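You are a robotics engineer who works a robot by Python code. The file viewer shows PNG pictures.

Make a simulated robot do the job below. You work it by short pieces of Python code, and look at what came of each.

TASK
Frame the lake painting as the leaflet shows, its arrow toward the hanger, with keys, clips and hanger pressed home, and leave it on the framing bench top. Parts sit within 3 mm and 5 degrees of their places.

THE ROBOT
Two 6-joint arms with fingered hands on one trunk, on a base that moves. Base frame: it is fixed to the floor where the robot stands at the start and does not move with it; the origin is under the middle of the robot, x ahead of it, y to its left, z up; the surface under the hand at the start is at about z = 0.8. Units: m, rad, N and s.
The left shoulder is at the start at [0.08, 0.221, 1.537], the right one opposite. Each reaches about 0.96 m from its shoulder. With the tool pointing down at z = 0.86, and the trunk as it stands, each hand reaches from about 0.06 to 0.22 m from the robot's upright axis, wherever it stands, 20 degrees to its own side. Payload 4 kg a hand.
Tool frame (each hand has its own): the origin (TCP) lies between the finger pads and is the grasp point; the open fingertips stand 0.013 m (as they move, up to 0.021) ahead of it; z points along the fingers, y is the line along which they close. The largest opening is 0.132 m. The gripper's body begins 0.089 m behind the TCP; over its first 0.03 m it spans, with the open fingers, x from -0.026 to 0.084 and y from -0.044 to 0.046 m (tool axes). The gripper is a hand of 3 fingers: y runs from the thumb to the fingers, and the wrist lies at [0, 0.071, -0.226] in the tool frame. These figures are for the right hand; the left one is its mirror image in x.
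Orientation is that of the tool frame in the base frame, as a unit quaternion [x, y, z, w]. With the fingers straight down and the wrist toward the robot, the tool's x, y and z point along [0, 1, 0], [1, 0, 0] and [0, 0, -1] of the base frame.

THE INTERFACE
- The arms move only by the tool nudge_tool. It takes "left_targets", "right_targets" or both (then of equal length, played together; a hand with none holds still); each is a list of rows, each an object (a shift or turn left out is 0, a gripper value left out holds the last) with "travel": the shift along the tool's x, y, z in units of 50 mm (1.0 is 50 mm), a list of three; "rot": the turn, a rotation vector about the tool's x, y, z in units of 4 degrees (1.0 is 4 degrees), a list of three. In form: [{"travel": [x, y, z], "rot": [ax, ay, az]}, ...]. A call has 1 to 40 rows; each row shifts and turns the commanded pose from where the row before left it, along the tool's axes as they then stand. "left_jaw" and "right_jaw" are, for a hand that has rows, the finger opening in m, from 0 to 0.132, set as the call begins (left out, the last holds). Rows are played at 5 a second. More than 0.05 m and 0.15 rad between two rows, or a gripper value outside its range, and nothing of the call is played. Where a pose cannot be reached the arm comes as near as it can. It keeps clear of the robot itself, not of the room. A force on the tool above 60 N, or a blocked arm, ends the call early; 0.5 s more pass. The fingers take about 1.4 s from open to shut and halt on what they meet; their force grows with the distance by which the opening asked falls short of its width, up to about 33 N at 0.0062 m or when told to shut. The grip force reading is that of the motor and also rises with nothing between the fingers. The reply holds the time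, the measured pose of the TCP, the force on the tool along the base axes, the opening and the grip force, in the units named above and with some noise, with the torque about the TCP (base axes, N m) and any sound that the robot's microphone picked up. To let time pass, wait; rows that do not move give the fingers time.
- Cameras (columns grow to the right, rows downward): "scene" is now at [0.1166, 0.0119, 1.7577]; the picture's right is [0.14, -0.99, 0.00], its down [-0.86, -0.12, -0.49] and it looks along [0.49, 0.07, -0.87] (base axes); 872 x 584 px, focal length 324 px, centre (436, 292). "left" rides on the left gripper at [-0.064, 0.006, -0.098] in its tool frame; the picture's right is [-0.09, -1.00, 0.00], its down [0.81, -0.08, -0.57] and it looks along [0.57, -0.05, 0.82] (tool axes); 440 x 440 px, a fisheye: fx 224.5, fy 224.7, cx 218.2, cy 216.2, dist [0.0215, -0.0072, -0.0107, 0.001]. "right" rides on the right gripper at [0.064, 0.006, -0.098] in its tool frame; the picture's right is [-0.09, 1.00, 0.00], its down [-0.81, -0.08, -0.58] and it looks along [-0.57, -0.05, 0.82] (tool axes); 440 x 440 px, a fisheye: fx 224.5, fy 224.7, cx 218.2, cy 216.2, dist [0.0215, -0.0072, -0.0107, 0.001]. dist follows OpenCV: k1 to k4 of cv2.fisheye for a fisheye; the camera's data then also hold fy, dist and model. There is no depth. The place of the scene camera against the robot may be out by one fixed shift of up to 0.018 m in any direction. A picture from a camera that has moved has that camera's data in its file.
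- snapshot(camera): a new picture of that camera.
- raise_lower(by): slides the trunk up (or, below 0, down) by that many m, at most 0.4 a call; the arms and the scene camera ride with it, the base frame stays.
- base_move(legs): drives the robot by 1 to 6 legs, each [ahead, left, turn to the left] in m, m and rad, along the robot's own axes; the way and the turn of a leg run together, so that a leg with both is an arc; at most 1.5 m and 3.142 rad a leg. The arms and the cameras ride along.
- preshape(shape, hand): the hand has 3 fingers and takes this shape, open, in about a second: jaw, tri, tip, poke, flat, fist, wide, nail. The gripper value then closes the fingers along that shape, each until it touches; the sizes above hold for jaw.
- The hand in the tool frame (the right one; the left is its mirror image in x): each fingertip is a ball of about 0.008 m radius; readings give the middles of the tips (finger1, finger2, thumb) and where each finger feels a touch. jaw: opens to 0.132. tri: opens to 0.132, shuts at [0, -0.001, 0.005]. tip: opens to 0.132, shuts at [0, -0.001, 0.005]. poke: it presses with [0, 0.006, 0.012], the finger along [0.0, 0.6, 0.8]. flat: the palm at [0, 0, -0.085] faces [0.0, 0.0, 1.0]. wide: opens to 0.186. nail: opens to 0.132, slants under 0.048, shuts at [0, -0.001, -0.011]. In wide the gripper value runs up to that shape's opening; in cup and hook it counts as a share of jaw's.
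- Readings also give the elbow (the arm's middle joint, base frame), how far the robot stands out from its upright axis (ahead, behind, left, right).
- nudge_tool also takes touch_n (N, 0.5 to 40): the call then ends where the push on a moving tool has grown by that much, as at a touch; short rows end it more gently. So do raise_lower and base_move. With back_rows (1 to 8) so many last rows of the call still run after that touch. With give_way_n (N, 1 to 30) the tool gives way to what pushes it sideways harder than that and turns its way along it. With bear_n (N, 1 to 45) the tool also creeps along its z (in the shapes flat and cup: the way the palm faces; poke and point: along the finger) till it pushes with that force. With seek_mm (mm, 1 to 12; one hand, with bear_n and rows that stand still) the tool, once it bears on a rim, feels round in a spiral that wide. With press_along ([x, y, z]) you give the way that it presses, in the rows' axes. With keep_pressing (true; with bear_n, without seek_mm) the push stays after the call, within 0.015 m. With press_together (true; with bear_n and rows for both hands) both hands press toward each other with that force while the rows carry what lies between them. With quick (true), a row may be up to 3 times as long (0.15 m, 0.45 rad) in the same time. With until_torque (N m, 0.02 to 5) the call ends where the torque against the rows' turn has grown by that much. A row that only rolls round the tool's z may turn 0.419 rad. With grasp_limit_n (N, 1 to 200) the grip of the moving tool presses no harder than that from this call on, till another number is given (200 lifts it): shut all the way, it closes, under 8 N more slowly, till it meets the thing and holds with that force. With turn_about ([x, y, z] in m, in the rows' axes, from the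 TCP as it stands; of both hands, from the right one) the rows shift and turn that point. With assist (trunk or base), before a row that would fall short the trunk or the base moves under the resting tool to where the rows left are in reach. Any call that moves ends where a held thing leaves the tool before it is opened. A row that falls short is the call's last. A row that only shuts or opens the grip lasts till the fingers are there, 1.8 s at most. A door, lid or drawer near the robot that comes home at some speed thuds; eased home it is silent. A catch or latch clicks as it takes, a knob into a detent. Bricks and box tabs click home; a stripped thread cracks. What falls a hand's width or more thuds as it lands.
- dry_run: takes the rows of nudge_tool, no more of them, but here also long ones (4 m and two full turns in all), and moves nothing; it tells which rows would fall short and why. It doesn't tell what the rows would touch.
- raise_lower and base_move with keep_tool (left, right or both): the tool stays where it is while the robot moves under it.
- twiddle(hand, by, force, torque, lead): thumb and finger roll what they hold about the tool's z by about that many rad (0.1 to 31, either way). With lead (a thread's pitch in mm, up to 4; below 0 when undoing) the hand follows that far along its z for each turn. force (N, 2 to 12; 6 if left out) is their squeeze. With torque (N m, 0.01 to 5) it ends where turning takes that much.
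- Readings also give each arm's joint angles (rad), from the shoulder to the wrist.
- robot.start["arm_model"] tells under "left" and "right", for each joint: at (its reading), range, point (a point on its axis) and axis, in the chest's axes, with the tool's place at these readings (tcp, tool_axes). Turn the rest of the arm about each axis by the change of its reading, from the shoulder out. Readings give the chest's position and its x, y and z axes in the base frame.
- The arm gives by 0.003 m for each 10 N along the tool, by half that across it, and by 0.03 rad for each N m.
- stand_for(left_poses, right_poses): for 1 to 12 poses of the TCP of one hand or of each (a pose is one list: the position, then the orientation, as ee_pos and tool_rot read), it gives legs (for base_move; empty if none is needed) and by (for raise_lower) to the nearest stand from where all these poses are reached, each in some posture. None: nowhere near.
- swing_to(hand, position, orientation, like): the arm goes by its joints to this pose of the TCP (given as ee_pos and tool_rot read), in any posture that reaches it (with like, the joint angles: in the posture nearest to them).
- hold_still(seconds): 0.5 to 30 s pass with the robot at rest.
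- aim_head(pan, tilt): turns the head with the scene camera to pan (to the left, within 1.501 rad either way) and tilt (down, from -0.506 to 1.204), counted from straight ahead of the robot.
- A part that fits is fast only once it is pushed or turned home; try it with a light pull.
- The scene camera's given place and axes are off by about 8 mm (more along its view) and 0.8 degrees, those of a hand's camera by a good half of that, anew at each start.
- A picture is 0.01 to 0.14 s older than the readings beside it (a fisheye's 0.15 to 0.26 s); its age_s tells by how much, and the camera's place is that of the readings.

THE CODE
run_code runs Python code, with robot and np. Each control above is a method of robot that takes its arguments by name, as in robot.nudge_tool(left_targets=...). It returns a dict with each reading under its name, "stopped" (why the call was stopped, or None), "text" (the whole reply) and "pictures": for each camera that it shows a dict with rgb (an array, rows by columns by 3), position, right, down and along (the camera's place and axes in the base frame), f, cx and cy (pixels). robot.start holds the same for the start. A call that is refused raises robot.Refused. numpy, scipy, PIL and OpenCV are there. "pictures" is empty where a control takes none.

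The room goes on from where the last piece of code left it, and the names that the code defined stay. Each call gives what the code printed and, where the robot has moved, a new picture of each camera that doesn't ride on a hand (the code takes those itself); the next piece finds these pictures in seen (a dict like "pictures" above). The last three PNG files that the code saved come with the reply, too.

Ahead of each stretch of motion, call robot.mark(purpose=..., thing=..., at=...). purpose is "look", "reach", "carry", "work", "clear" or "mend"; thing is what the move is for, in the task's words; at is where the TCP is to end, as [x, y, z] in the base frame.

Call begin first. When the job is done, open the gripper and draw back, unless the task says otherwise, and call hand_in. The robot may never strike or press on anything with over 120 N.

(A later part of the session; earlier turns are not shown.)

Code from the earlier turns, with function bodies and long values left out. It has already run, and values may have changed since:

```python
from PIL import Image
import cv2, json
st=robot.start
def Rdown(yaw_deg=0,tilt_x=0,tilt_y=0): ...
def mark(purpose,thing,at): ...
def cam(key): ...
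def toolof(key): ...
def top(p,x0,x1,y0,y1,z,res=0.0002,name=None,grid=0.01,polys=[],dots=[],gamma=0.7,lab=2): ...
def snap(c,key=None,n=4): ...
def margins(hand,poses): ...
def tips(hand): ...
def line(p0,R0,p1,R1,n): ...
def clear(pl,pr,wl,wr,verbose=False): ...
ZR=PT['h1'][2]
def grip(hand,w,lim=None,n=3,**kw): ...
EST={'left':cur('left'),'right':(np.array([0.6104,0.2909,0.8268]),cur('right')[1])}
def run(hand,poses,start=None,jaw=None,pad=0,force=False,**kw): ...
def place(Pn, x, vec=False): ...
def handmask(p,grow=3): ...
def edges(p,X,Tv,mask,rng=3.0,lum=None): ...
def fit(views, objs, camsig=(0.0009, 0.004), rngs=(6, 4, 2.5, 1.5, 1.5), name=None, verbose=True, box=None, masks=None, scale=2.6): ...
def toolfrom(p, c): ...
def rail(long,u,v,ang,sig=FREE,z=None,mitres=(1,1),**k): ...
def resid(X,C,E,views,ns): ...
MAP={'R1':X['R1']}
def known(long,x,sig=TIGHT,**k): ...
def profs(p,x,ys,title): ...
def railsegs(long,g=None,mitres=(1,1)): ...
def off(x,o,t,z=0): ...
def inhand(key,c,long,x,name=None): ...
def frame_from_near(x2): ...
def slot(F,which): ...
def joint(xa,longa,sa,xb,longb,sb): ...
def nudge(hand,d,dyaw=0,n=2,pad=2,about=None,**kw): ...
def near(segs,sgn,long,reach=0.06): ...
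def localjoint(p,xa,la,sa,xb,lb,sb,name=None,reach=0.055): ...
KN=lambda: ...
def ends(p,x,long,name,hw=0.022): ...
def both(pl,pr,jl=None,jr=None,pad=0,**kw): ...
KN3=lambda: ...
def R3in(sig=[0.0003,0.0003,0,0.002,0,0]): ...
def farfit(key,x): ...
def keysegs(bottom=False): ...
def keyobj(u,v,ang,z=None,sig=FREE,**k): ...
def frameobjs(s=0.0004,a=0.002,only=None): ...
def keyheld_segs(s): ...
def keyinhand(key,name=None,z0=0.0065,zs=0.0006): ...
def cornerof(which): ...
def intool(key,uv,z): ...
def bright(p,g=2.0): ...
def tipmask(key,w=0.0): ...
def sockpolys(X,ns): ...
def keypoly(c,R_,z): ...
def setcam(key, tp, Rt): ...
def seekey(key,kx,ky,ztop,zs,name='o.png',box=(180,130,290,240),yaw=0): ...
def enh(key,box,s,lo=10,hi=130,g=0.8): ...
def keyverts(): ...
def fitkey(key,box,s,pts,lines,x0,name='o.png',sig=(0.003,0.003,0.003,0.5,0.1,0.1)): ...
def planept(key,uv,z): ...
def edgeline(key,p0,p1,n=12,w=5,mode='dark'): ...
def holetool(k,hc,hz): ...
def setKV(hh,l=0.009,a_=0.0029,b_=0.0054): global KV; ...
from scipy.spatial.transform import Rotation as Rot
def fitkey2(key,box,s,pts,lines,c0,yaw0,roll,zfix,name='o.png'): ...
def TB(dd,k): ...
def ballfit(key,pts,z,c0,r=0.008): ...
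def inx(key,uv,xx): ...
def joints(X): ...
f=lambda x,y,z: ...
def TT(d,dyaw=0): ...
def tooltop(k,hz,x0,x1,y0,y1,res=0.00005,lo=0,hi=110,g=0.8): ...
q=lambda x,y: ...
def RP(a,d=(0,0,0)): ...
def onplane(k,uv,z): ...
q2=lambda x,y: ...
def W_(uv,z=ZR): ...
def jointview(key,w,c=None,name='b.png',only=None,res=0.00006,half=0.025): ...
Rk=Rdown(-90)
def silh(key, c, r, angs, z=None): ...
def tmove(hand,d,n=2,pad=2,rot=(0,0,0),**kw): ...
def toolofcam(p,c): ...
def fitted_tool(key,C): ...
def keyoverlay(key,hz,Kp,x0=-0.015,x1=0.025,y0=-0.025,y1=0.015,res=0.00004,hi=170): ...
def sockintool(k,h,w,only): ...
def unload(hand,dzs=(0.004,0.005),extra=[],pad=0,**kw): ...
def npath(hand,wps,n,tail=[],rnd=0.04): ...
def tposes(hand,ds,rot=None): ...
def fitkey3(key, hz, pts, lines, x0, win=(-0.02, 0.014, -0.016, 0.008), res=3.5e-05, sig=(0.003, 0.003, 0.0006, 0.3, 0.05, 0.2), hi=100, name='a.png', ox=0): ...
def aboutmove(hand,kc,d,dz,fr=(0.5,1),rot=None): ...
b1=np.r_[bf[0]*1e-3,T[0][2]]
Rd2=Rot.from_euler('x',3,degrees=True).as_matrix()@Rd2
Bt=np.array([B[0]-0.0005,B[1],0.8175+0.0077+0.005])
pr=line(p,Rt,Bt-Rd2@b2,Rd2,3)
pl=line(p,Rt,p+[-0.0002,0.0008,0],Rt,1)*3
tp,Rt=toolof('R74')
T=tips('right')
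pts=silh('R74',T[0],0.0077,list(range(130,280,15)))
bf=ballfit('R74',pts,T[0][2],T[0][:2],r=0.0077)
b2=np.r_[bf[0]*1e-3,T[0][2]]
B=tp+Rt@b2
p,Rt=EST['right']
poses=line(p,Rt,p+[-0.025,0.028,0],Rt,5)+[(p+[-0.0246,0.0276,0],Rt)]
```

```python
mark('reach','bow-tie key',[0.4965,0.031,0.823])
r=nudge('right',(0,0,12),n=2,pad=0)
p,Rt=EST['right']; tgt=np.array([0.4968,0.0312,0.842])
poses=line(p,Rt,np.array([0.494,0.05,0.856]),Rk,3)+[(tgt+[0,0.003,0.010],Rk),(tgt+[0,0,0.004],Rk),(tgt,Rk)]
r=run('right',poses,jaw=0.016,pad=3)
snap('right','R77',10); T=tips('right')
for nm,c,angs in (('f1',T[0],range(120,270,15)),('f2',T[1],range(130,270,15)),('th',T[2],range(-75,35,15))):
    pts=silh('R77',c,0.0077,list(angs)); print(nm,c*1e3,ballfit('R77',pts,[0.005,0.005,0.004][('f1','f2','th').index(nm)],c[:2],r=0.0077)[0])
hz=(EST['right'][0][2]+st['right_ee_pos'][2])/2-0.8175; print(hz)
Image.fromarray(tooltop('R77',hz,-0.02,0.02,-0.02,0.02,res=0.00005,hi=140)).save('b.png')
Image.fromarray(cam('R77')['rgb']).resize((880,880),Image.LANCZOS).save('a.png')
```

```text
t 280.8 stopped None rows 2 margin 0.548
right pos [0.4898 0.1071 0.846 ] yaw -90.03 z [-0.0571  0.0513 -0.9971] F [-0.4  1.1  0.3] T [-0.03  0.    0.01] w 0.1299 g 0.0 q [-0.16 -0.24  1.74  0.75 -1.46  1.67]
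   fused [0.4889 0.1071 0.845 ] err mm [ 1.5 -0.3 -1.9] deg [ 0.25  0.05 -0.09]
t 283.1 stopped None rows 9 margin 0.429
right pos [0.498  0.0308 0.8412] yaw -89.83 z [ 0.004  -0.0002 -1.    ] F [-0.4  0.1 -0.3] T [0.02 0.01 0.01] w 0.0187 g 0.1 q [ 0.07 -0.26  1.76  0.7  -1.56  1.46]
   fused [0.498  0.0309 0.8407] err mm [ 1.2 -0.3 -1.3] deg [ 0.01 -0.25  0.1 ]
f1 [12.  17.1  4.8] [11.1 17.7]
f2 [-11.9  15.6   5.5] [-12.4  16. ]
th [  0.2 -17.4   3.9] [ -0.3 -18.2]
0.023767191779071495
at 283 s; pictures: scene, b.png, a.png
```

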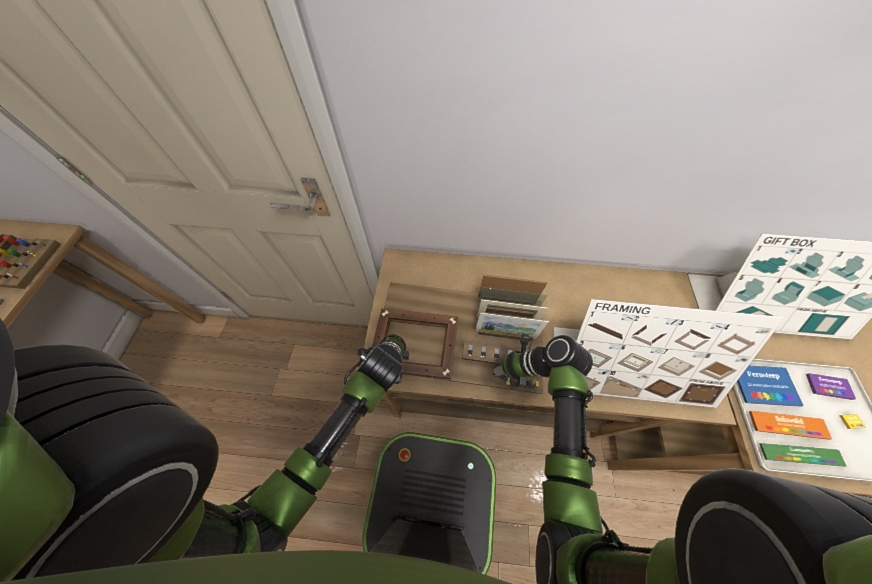

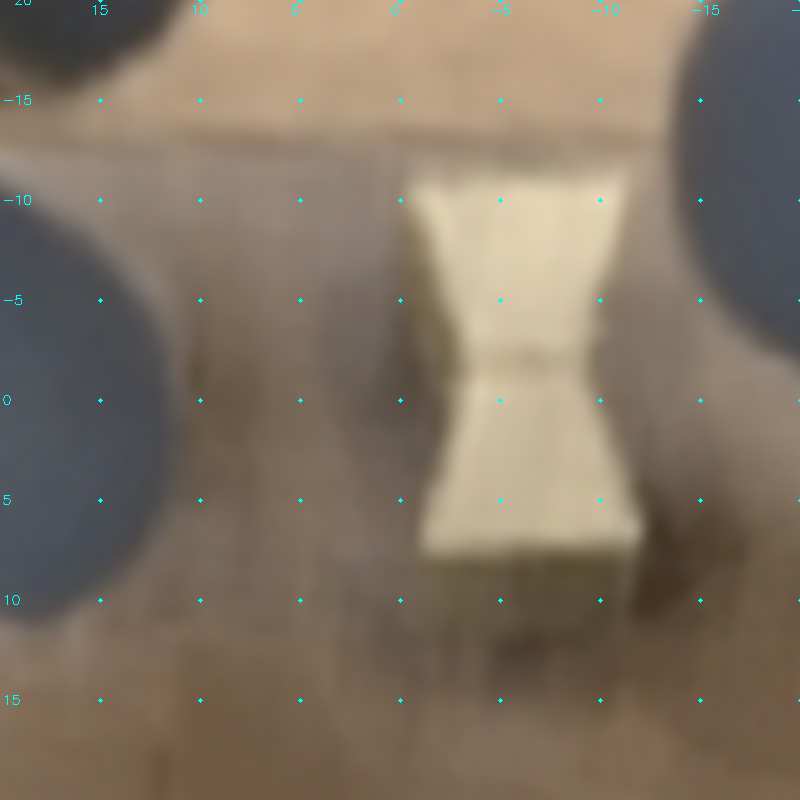

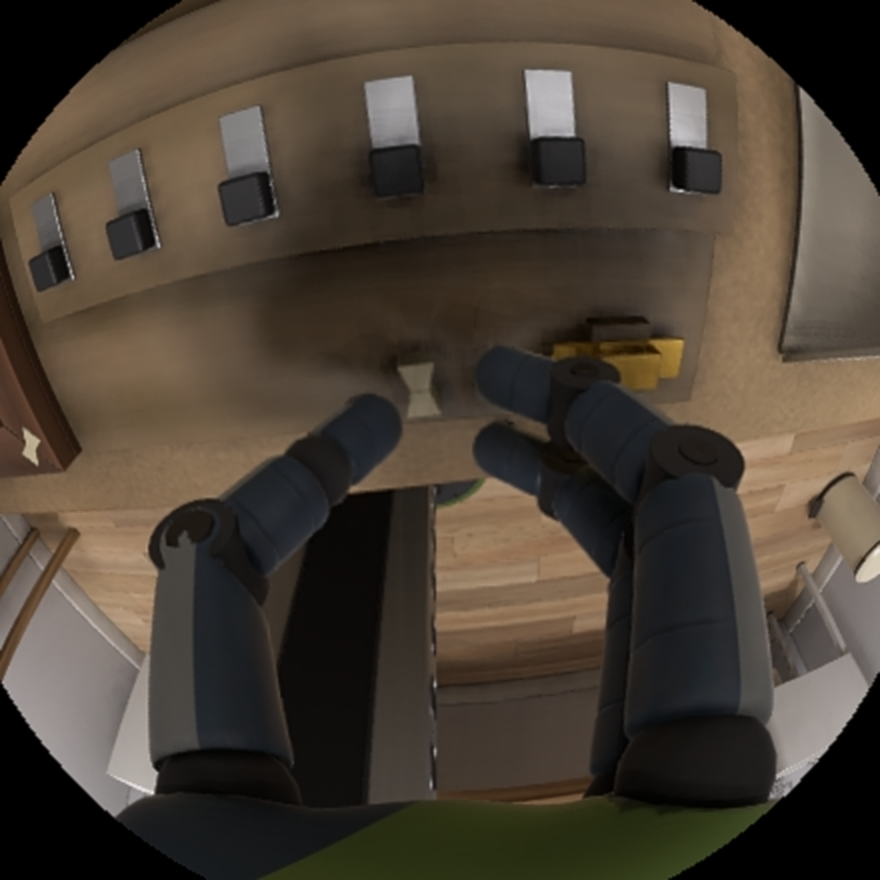

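```python
pr=tposes('right',[(-1.4,-4.2,6),(-1.4,-4.2,13),(-1.4,-4.2,18.1)],rot=(0,0,-1))
pl=[EST['left']]*3
r=both(pl,pr,jl=0.042,pad=3,touch_n=3)
snap('right','R78',10); snap('left','L82',10)
XL,CL,JL=jointview('L82','NL',name='a.png')
Image.fromarray(tooltop('R78',0.0056,-0.02,0.02,-0.02,0.02,res=0.00005,hi=140)).save('b.png')
```

```text
t 284.6 stopped None
left pos [0.4888 0.3475 0.8263] yaw -178.98 z [ 0.0016  0.0042 -1.    ] F [ 0.3 -1.1  0.1] T [-0.03  0.    0.03] w 0.0418 g 0.1 q [-0.37 -0.42  1.83 -0.36 -0.78 -2.58]
   fused [0.4895 0.3484 0.8261] err mm [-0.4  0.1  0.2] deg [ 0.   -0.01 -0.  ]
right pos [0.4968 0.0354 0.8226] yaw -88.80 z [ 0.004  -0.0002 -1.    ] F [-0.7  0.2 -0.6] T [ 0.03  0.02 -0.02] w 0.0177 g 0.0 q [ 0.06 -0.25  1.69  0.7  -1.52  1.43]
   fused [0.4968 0.0352 0.8225] err mm [ 0.7 -0.  -0.7] deg [-0.    0.02  0.1 ]
 cam L82 d mm [ 0.3  -1.43 -1.71] deg [-0.48  0.05  0.06]
  R2 [0.4918 0.3128 0.8238] yaw 181.46  n 198 mad 0.33
  R3 [0.5697 0.4181 0.8238] yaw 90.16  n 104 mad 0.11
NL {'c': array([0.4904, 0.4169, 0.8238]), 'd': array([0.86, 0.33]), 'gap': 0.84, 'slide': 0.39, 'ang': -1.3, 'm': array([ 0.7171, -0.697 ,  0.    ])}
at 285 s; pictures: scene, a.png, b.png
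```

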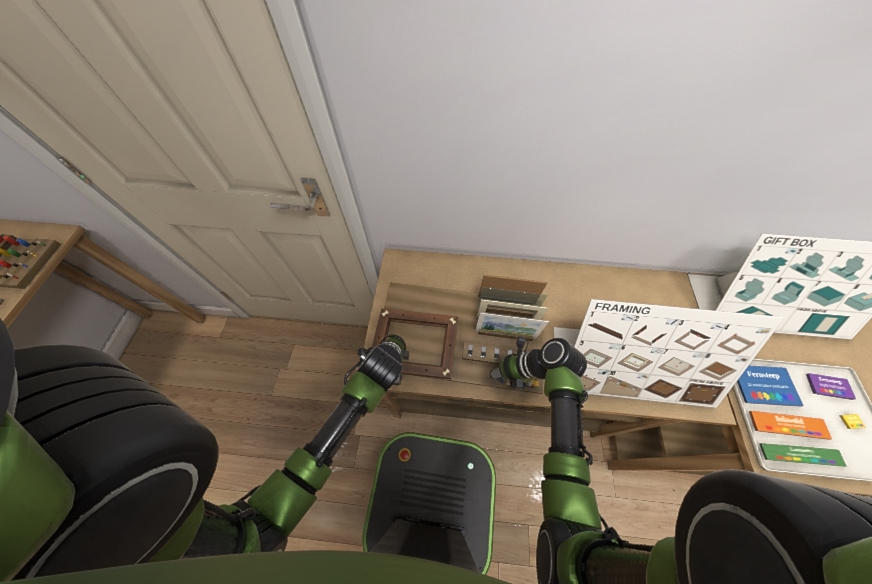

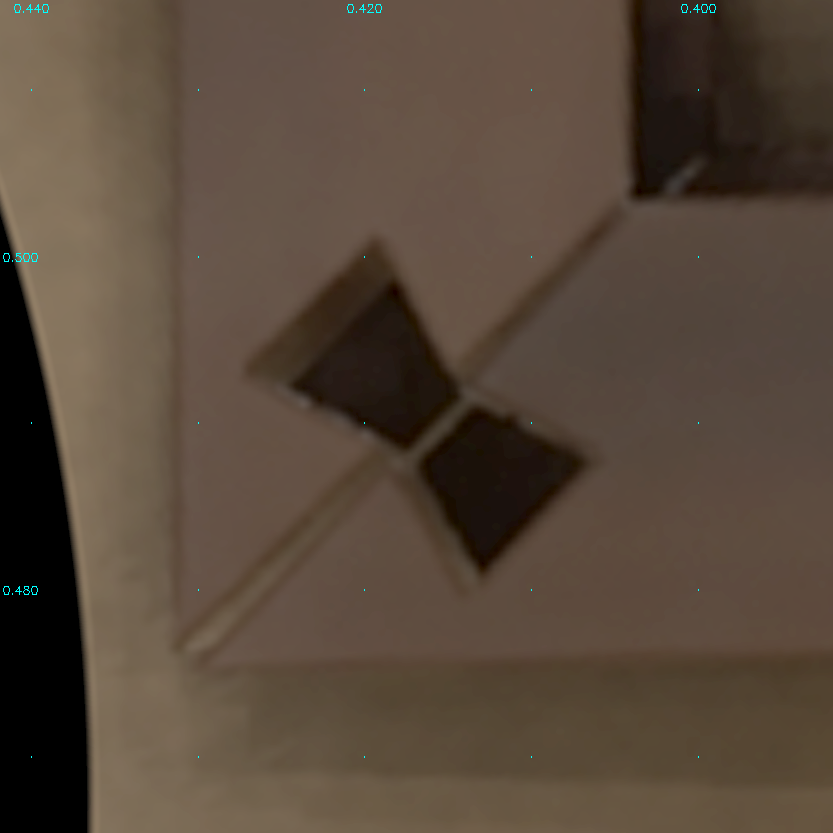

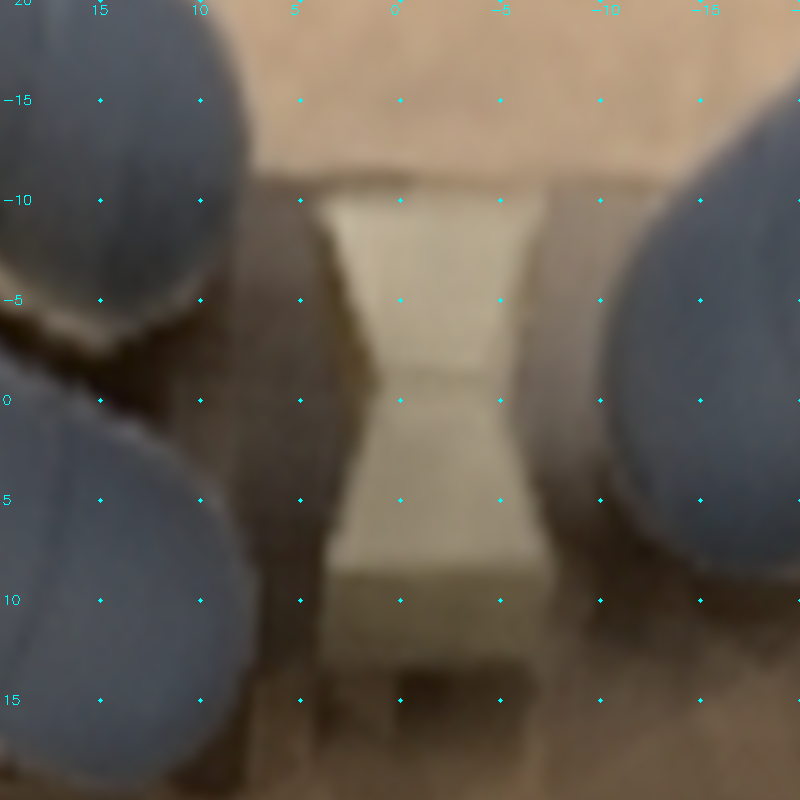

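```python
im=tooltop('L82',0.003,-0.02,0.02,0.005,0.03,res=0.00004,hi=140); Image.fromarray(im).save('a.png')
r=grip('right',0.002,lim=4,n=3)
snap('right','R79',10)
Image.fromarray(np.hstack([tooltop(k,0.0056,-0.02,0.02,-0.02,0.02,res=0.00006,hi=140) for k in('R78','R79')])).save('b.png')
```

```text
t 286.1 stopped None
  | right_touch: [[0.011, 0.0031, 0.0054], [-0.0073, 0.005, 0.005], [0.0013, -0.0056, 0.0061]]
right pos [0.4967 0.0354 0.8228] yaw -88.80 z [ 0.004  -0.0002 -1.    ] F [-0.2 -0.5  1.1] T [-0.   -0.03 -0.01] w 0.004 g 4.1 q [ 0.06 -0.25  1.7   0.7  -1.52  1.43]
   tips [[0.0119, 0.01, 0.0052], [-0.0118, 0.0104, 0.005], [-0.0002, -0.0117, 0.0032]]
at 286 s; pictures: scene, a.png, b.png
```

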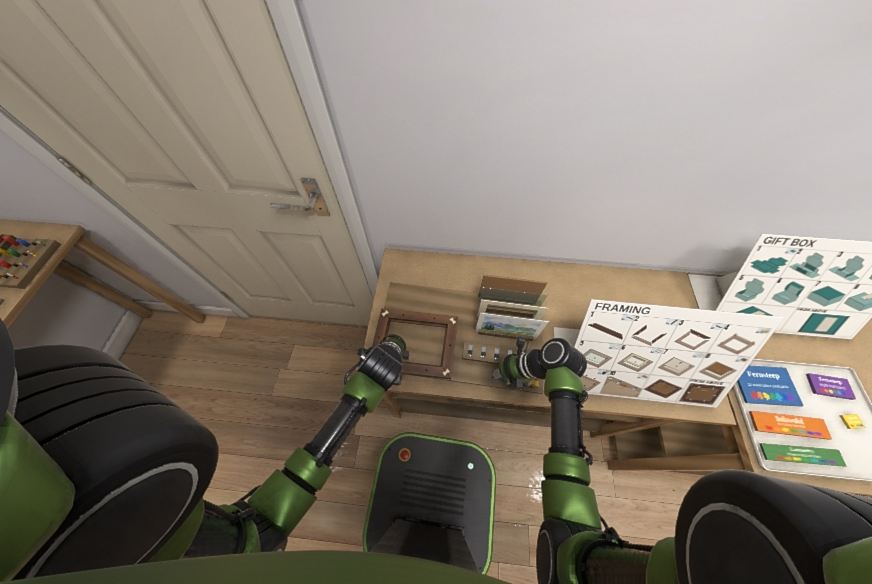

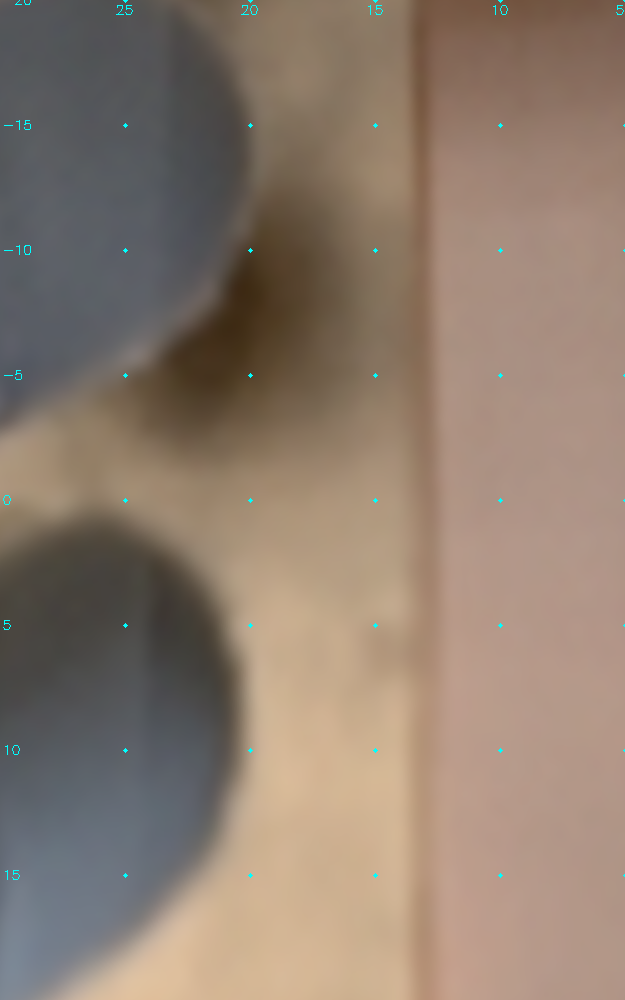

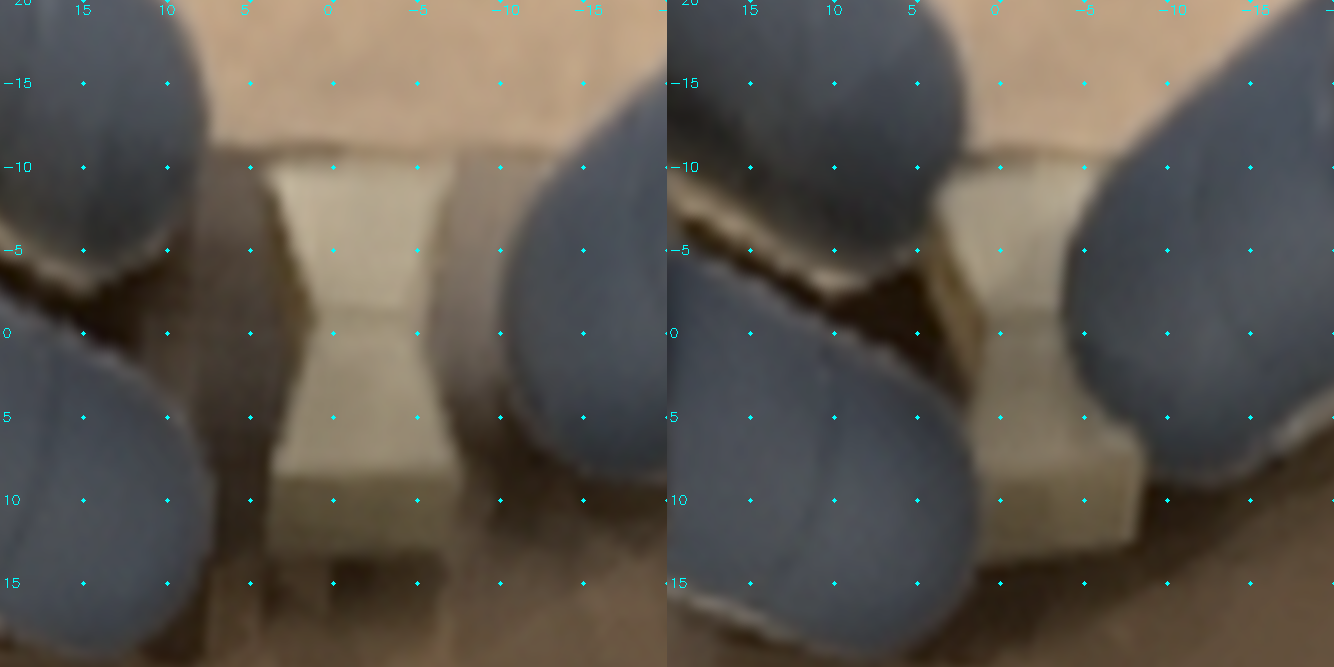

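```python
p,Rt=EST['left']; pl=[(p+[d,0,0],Rt) for d in (0.004,0.0063,0.007)]
p,Rt=EST['right']; pr=[(p+[0,0,0.005],Rt),(p+[0,0.002,0.02],Rt),(p+[0,0.02,0.04],Rt)]
mark('carry','bow-tie key',[0.4904,0.4169,0.839])
r=both(pl,pr,pad=3)
snap('right','R80',16); snap('left','L83',10)
XL,CL,JL=jointview('L83','NL',name='a.png')
Image.fromarray(np.hstack([tooltop('R80',0.0056,-0.014,0.017,-0.013,0.008,res=0.00004,lo=10,hi=140),tooltop('L83',0.003,-0.016,0.015,0.005,0.02,res=0.00004,hi=140)])).save('b.png')
```

```text
t 287.3 stopped None
  | right_touch: [[0.011, 0.0038, 0.0061], [-0.0076, 0.0057, 0.0052], [0.0019, -0.0039, 0.0044]]
left pos [0.4957 0.3476 0.8264] yaw -178.98 z [ 0.0016  0.0042 -1.    ] F [-0.4 -0.2  0.4] T [ 0.02 -0.01  0.  ] w 0.042 g 0.0 q [-0.36 -0.4   1.82 -0.35 -0.78 -2.6 ]
   fused [0.4964 0.3474 0.8262] err mm [-0.2 -0.9  0.1] deg [-0.09  0.03  0.04]
right pos [0.498  0.0556 0.8625] yaw -88.80 z [ 0.004  -0.0002 -1.    ] F [ 0.3  0.4 -0.3] T [-0.01 -0.02  0.  ] w 0.0038 g 2.6 q [-0.02 -0.26  1.83  0.7  -1.57  1.56]
   fused [0.498  0.0545 0.8627] err mm [ 1.4 -0.7 -0.1] deg [-0.01  0.06 -0.  ]
 cam L83 d mm [ 0.18 -0.62 -2.11] deg [-0.28  0.12  0.07]
  R2 [0.492  0.312  0.8238] yaw 181.53  n 193 mad 0.29
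  R3 [0.5697 0.4175 0.8238] yaw 90.25  n 110 mad 0.15
NL {'c': array([0.4904, 0.4161, 0.8238]), 'd': array([0.76, 0.39]), 'gap': 0.81, 'slide': 0.29, 'ang': -1.28, 'm': array([ 0.718, -0.696,  0.   ])}
at 287 s; pictures: scene, a.png, b.png
```

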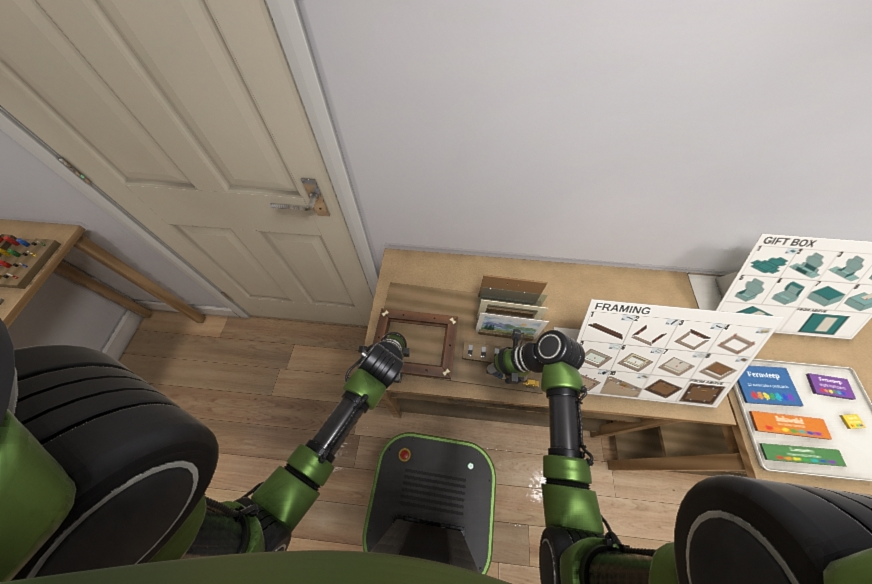

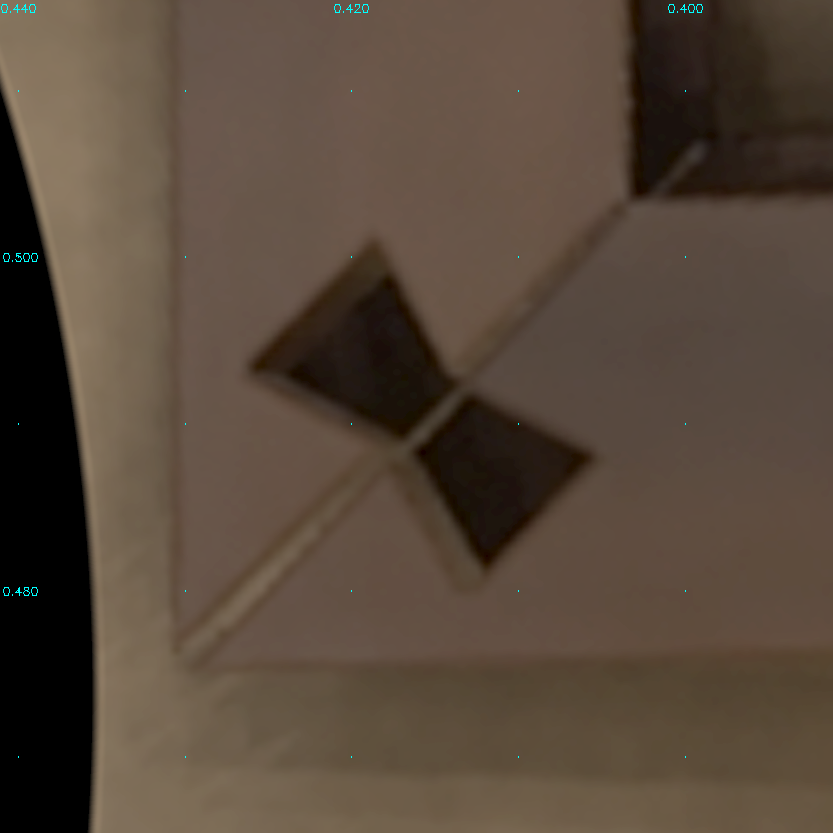

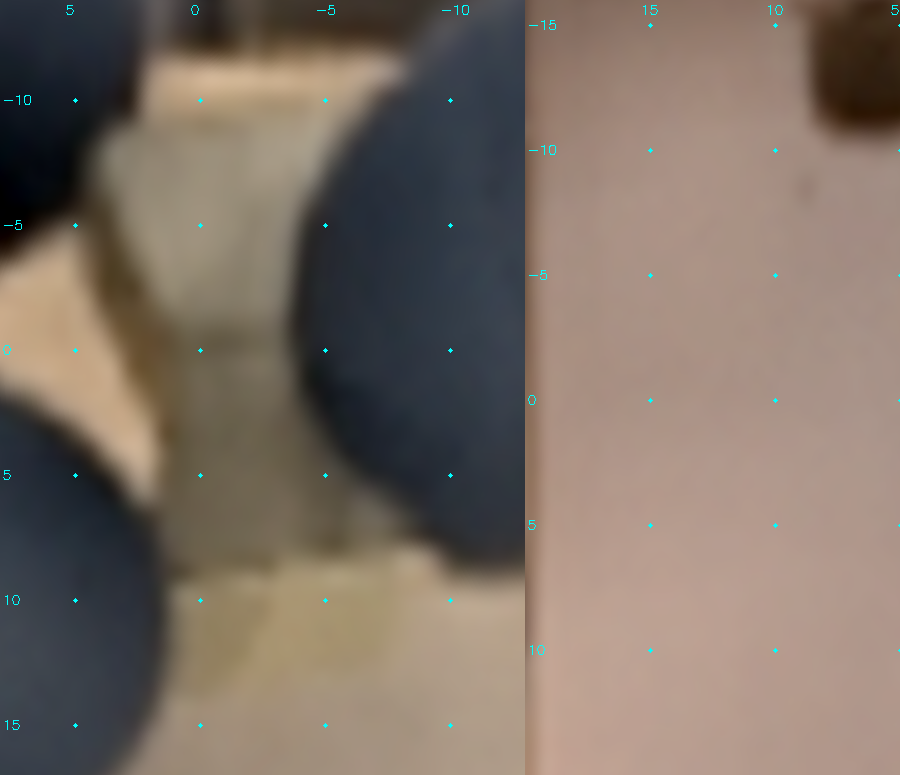

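```python
r=nudge('left',(0.9,0.3,0),n=1,pad=3)
snap('left','L84',10)
XL,CL,JL=jointview('L84','NL',name='a.png')
```

```text
t 288.2 stopped None rows 4 margin 0.379
left pos [0.4966 0.3491 0.8261] yaw -178.98 z [ 0.0016  0.0042 -1.    ] F [-1.1  0.   0.2] T [0.   0.01 0.02] w 0.042 g 0.1 q [-0.35 -0.4   1.82 -0.34 -0.78 -2.61]
   fused [0.4971 0.3492 0.8262] err mm [-0.2  1.2  0.1] deg [ 0.06 -0.03 -0.06]
 cam L84 d mm [ 0.27 -1.29 -2.35] deg [-0.3   0.14  0.09]
  R2 [0.4919 0.3127 0.8238] yaw 181.35  n 194 mad 0.30
  R3 [0.5696 0.4179 0.8238] yaw 90.16  n 112 mad 0.14
NL {'c': array([0.4905, 0.4167, 0.8238]), 'd': array([0.42, 0.27]), 'gap': 0.49, 'slide': 0.12, 'ang': -1.19, 'm': array([ 0.7164, -0.6977,  0.    ])}
at 288 s; pictures: scene, a.png
```

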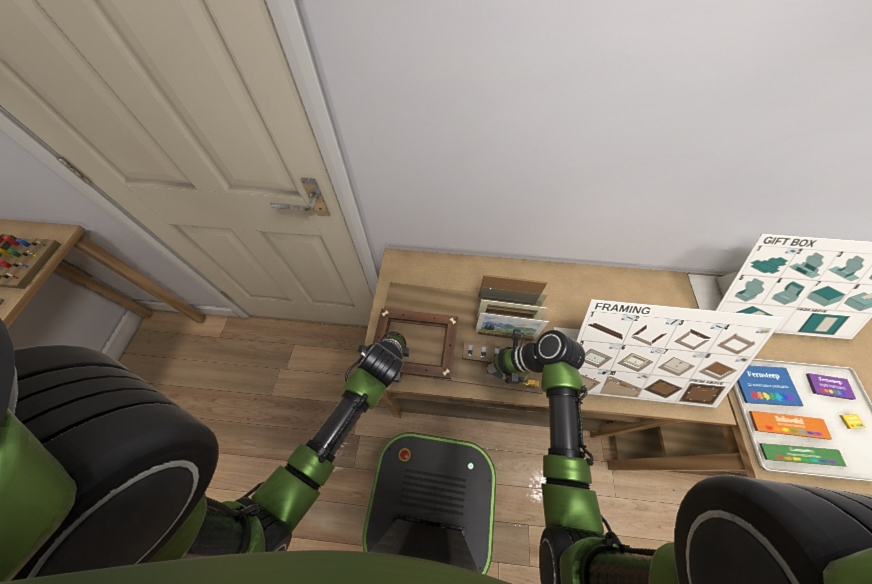

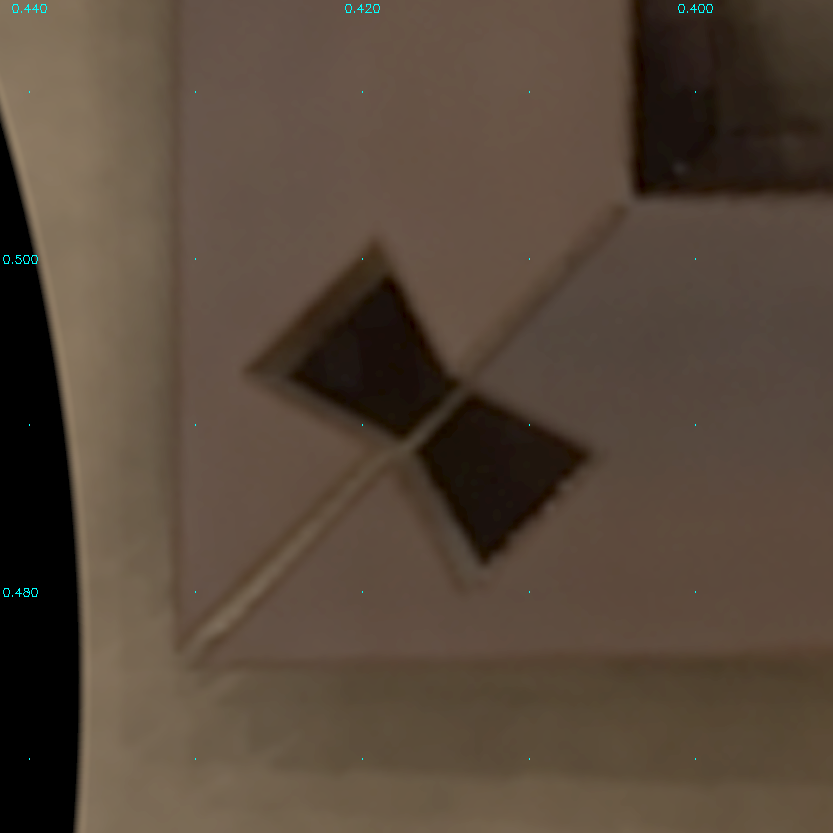

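```python
MAP['R2']=XL['R2'].copy(); MAP['R3']=XL['R3'].copy()
Jc=JL['c'].copy(); yawS=np.degrees(np.arctan2(JL['m'][1],JL['m'][0])); print(Jc,yawS)
Rf=Rdown(yawS-7); kin=np.array([-0.0007,-0.0024,0.0168])
pf=np.r_[Jc[:2],ZR+0.006]-Rf@kin
p,Rt=EST['left']; e=EST['left']
pl=[(p+[-0.004,0,0.001],Rt),(p+[-0.005,0,0.018],Rt),(p+[-0.006,0.008,0.04],Rt)]
EST['left']=pl[-1]; pl+=npath('left',[(np.array([0.49,0.48,0.90]),Rdown(-155)),(np.array([0.50,0.62,0.92]),Rdown(-125))],9); EST['left']=e
pl+=[pl[-1]]*2
pr=npath('right',[(np.array([0.495,0.22,0.868]),Rdown(-72)),(pf+[0,0,0.014],Rf)],14,tail=[(pf,Rf,2)])
o=clear(pl,pr,0.042,0.005,verbose=True); print(margins('left',pl),margins('right',pr))
if o[0]>0.03:
    r=both(pl,pr,pad=4)
    snap('right','R81',16); snap('left','L85',8)
    Image.fromarray(np.hstack([cam('L85')['rgb'],cam('R81')['rgb']])).resize((1760,880),Image.LANCZOS).save('a.png')
    hz=(EST['right'][0][2]+st['right_ee_pos'][2])/2-ZR; print(hz)
    Image.fromarray(np.hstack([tooltop('R81',0.0056,-0.02,0.018,-0.016,0.008,res=0.000035,lo=3,hi=150),tooltop('R81',hz,-0.02,0.018,-0.016,0.008,res=0.000035,lo=3,hi=70)])).save('b.png')
    sockintool('R81',hz,'NL',['R2','R3'])
```

```text
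[0.4905 0.4167 0.8238] -44.2410398668355
[0.493 0.348 0.827] [0.497 0.085 0.864] [0.16  0.197 0.04  0.102 0.814 0.851]
[0.492 0.348 0.844] [0.497 0.115 0.865] [0.134 0.198 0.04  0.12  0.831 0.852]
[0.491 0.356 0.866] [0.496 0.145 0.866] [0.12  0.208 0.042 0.142 0.853 0.853]
[0.491 0.387 0.875] [0.496 0.175 0.867] [0.122 0.236 0.056 0.166 0.862 0.854]
[0.491 0.418 0.883] [0.495 0.205 0.867] [0.123 0.265 0.08  0.191 0.87  0.854]
[0.49  0.449 0.891] [0.495 0.235 0.867] [0.121 0.294 0.103 0.218 0.878 0.854]
[0.491 0.479 0.899] [0.494 0.265 0.866] [0.118 0.323 0.115 0.246 0.886 0.853]
[0.492 0.508 0.904] [0.494 0.295 0.865] [0.111 0.35  0.124 0.274 0.891 0.852]
[0.494 0.536 0.908] [0.494 0.325 0.864] [0.101 0.366 0.138 0.288 0.895 0.851]
[0.496 0.564 0.912] [0.493 0.355 0.863] [0.092 0.383 0.156 0.295 0.899 0.85 ]
[0.498 0.592 0.916] [0.493 0.385 0.862] [0.083 0.401 0.177 0.297 0.903 0.849]
[0.5  0.62 0.92] [0.493 0.415 0.861] [0.074 0.42  0.201 0.304 0.907 0.848]
[0.5  0.62 0.92] [0.493 0.415 0.854] [0.076 0.42  0.197 0.304 0.907 0.841]
[0.5  0.62 0.92] [0.493 0.415 0.847] [0.078 0.42  0.194 0.304 0.907 0.834]
clear: arms 0.074 sheetsL 0.197 sheetsR 0.040 leaflet 0.102 lowL 0.814 lowR 0.834
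(0.24, 0.12) (0.306, 0.12)
t 290.7 stopped None
  | left hand out of reach, approached as far as the arm can: row 9 (row 9: the arm would meet the robot's body; short by 0.011 m and 0.035 rad)
  | right_touch: [[0.0088, 0.0023, 0.0057], -, [0.0061, -0.003, 0.004]]
left pos [0.4927 0.5274 0.9064] yaw -145.12 z [-0.001  -0.0017 -1.    ] F [-1.4 -0.2 -0.5] T [ 0.02 -0.02  0.03] w 0.042 g 0.0 q [ 0.29 -0.42  2.07 -0.24 -0.99 -2.75]
   fused [0.4929 0.5274 0.9065] err mm [ -7.1 -92.6 -13.5] deg [ -0.21   0.01 -20.1 ]
right pos [0.4918 0.3266 0.8657] yaw -60.85 z [-0.0016 -0.0024 -1.    ] F [-0.2  0.2 -0.2] T [-0.02  0.    0.  ] w 0.0021 g 3.5 q [-0.74  0.11  1.46  0.68 -1.42  1.75]
   fused [0.4923 0.326  0.865 ] err mm [ -0.3 -89.3  18.3] deg [-0.17  0.05 -9.65]
0.038751864764398514
R81 free z [ 41.49 -80.87  38.48] at h [ 41.45 -81.04  38.75] yaw 16.74
at 291 s; pictures: scene, a.png, b.png
```

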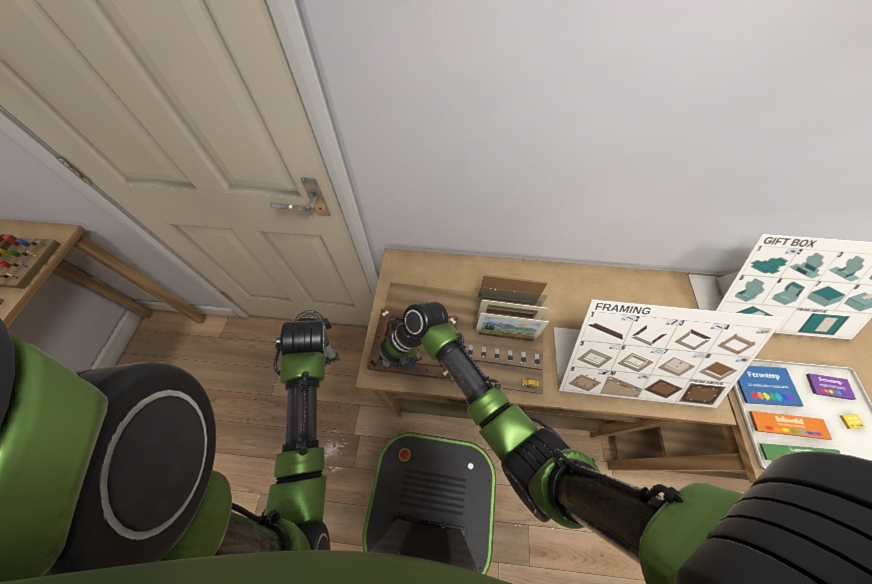

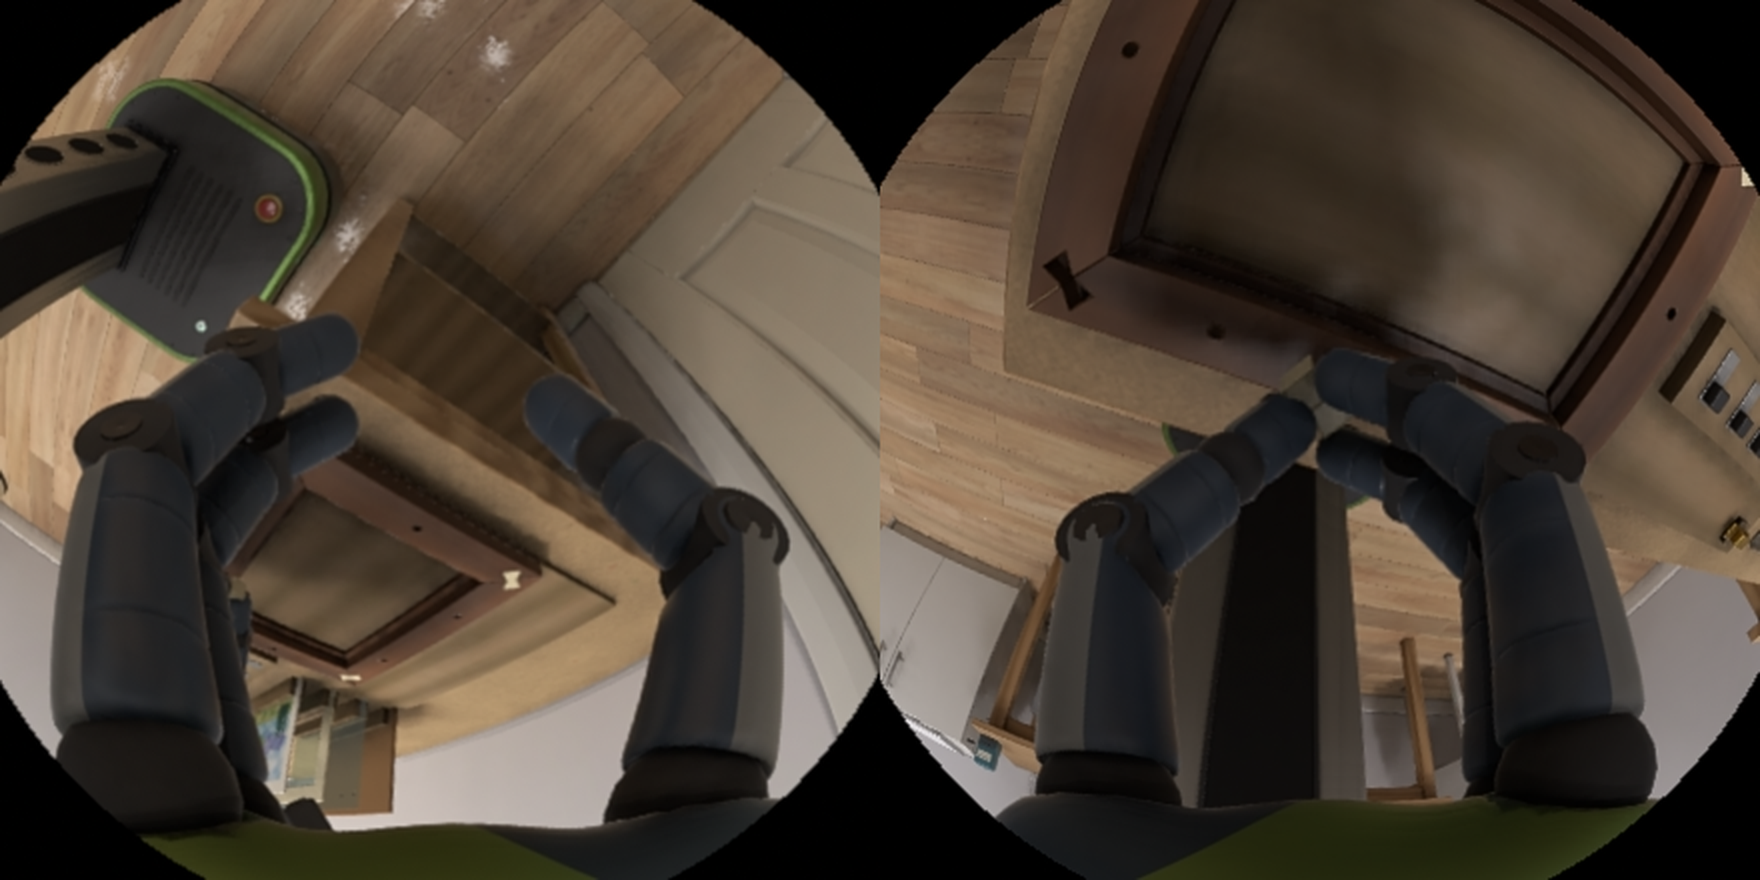

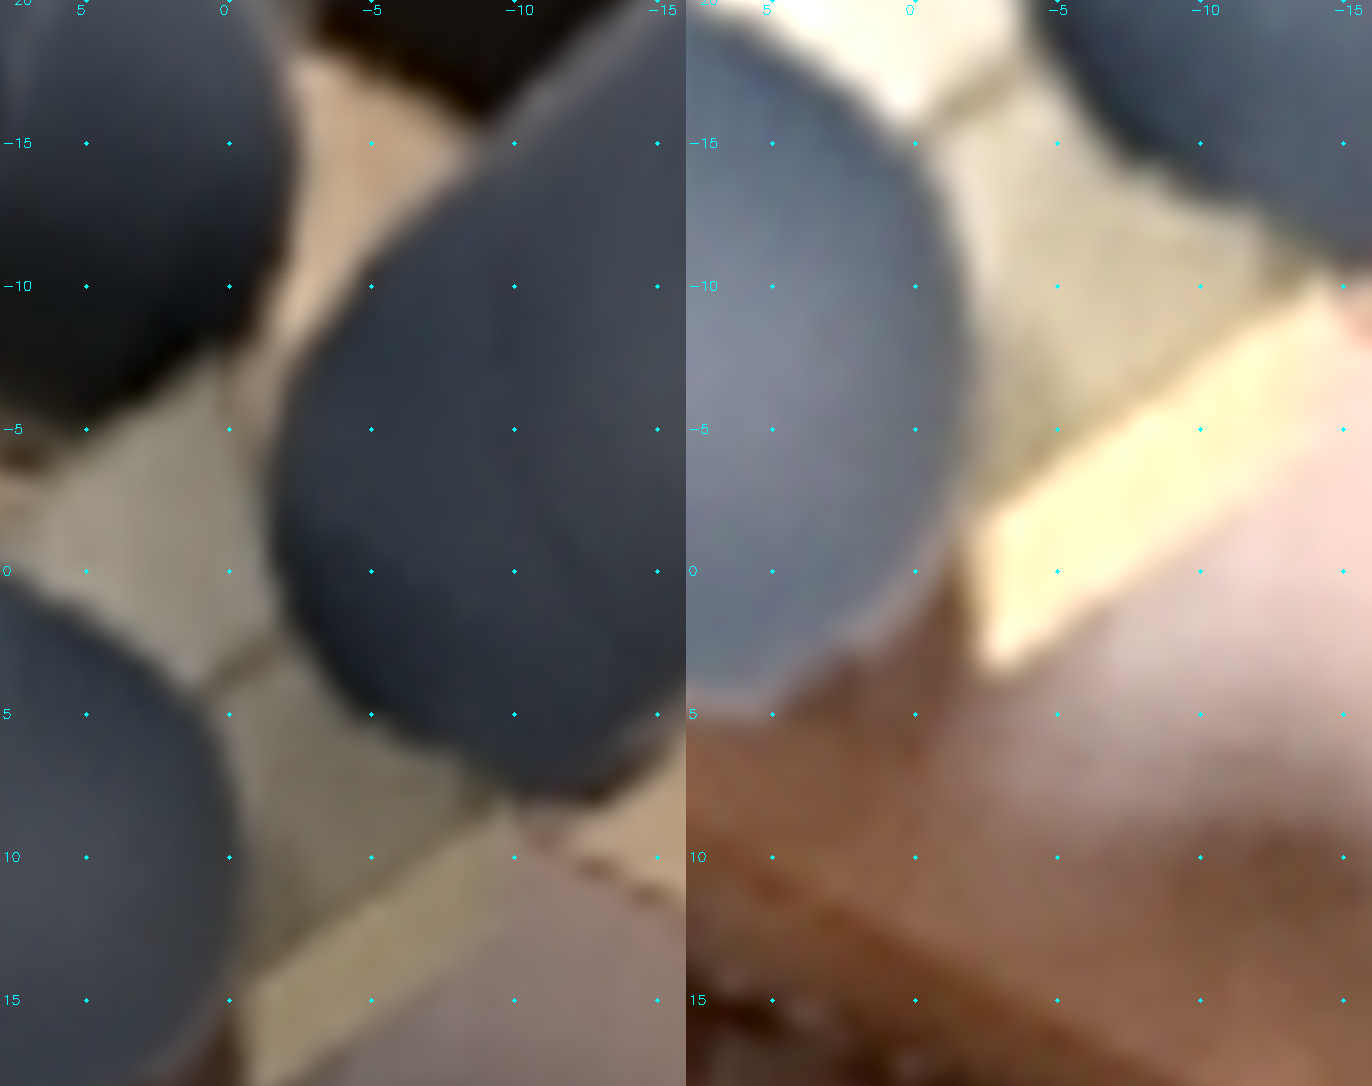

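```python
snap('right','R81',30)
WIN=(-0.012,0.023,-0.015,0.013)
Image.fromarray(np.hstack([tooltop('R81',0.0056,*WIN,res=0.000035,lo=15,hi=130,g=1),cv2.cvtColor(np.clip((lambda a:(a[...,1]-0.5*a[...,0]-0.5*a[...,2])*9+110)(tooltop('R81',0.0056,*WIN,res=0.000035,lo=0,hi=160,g=1).astype(float)),0,255).astype(np.uint8),cv2.COLOR_GRAY2RGB)])).save('a.png')
print(tips('right'))
XR,CR,JR=jointview('R81','NL',name='b.png')
```

```text
[[ 0.0118  0.0077  0.0049]
 [-0.0119  0.0063  0.0039]
 [ 0.     -0.0094  0.0028]]
 cam R81 d mm [ 0.38  0.38 -1.16] deg [-0.08 -0.04 -0.03]
  R2 [0.4916 0.3122 0.8238] yaw 181.40  n 116 mad 0.18
  R3 [0.5693 0.4178 0.8238] yaw 90.15  n 94 mad 0.13
NL {'c': array([0.4901, 0.4164, 0.8238]), 'd': array([0.44, 0.6 ]), 'gap': 0.73, 'slide': -0.1, 'ang': -1.25, 'm': array([ 0.7166, -0.6975,  0.    ])}
at 291 s; pictures: a.png, b.png
```

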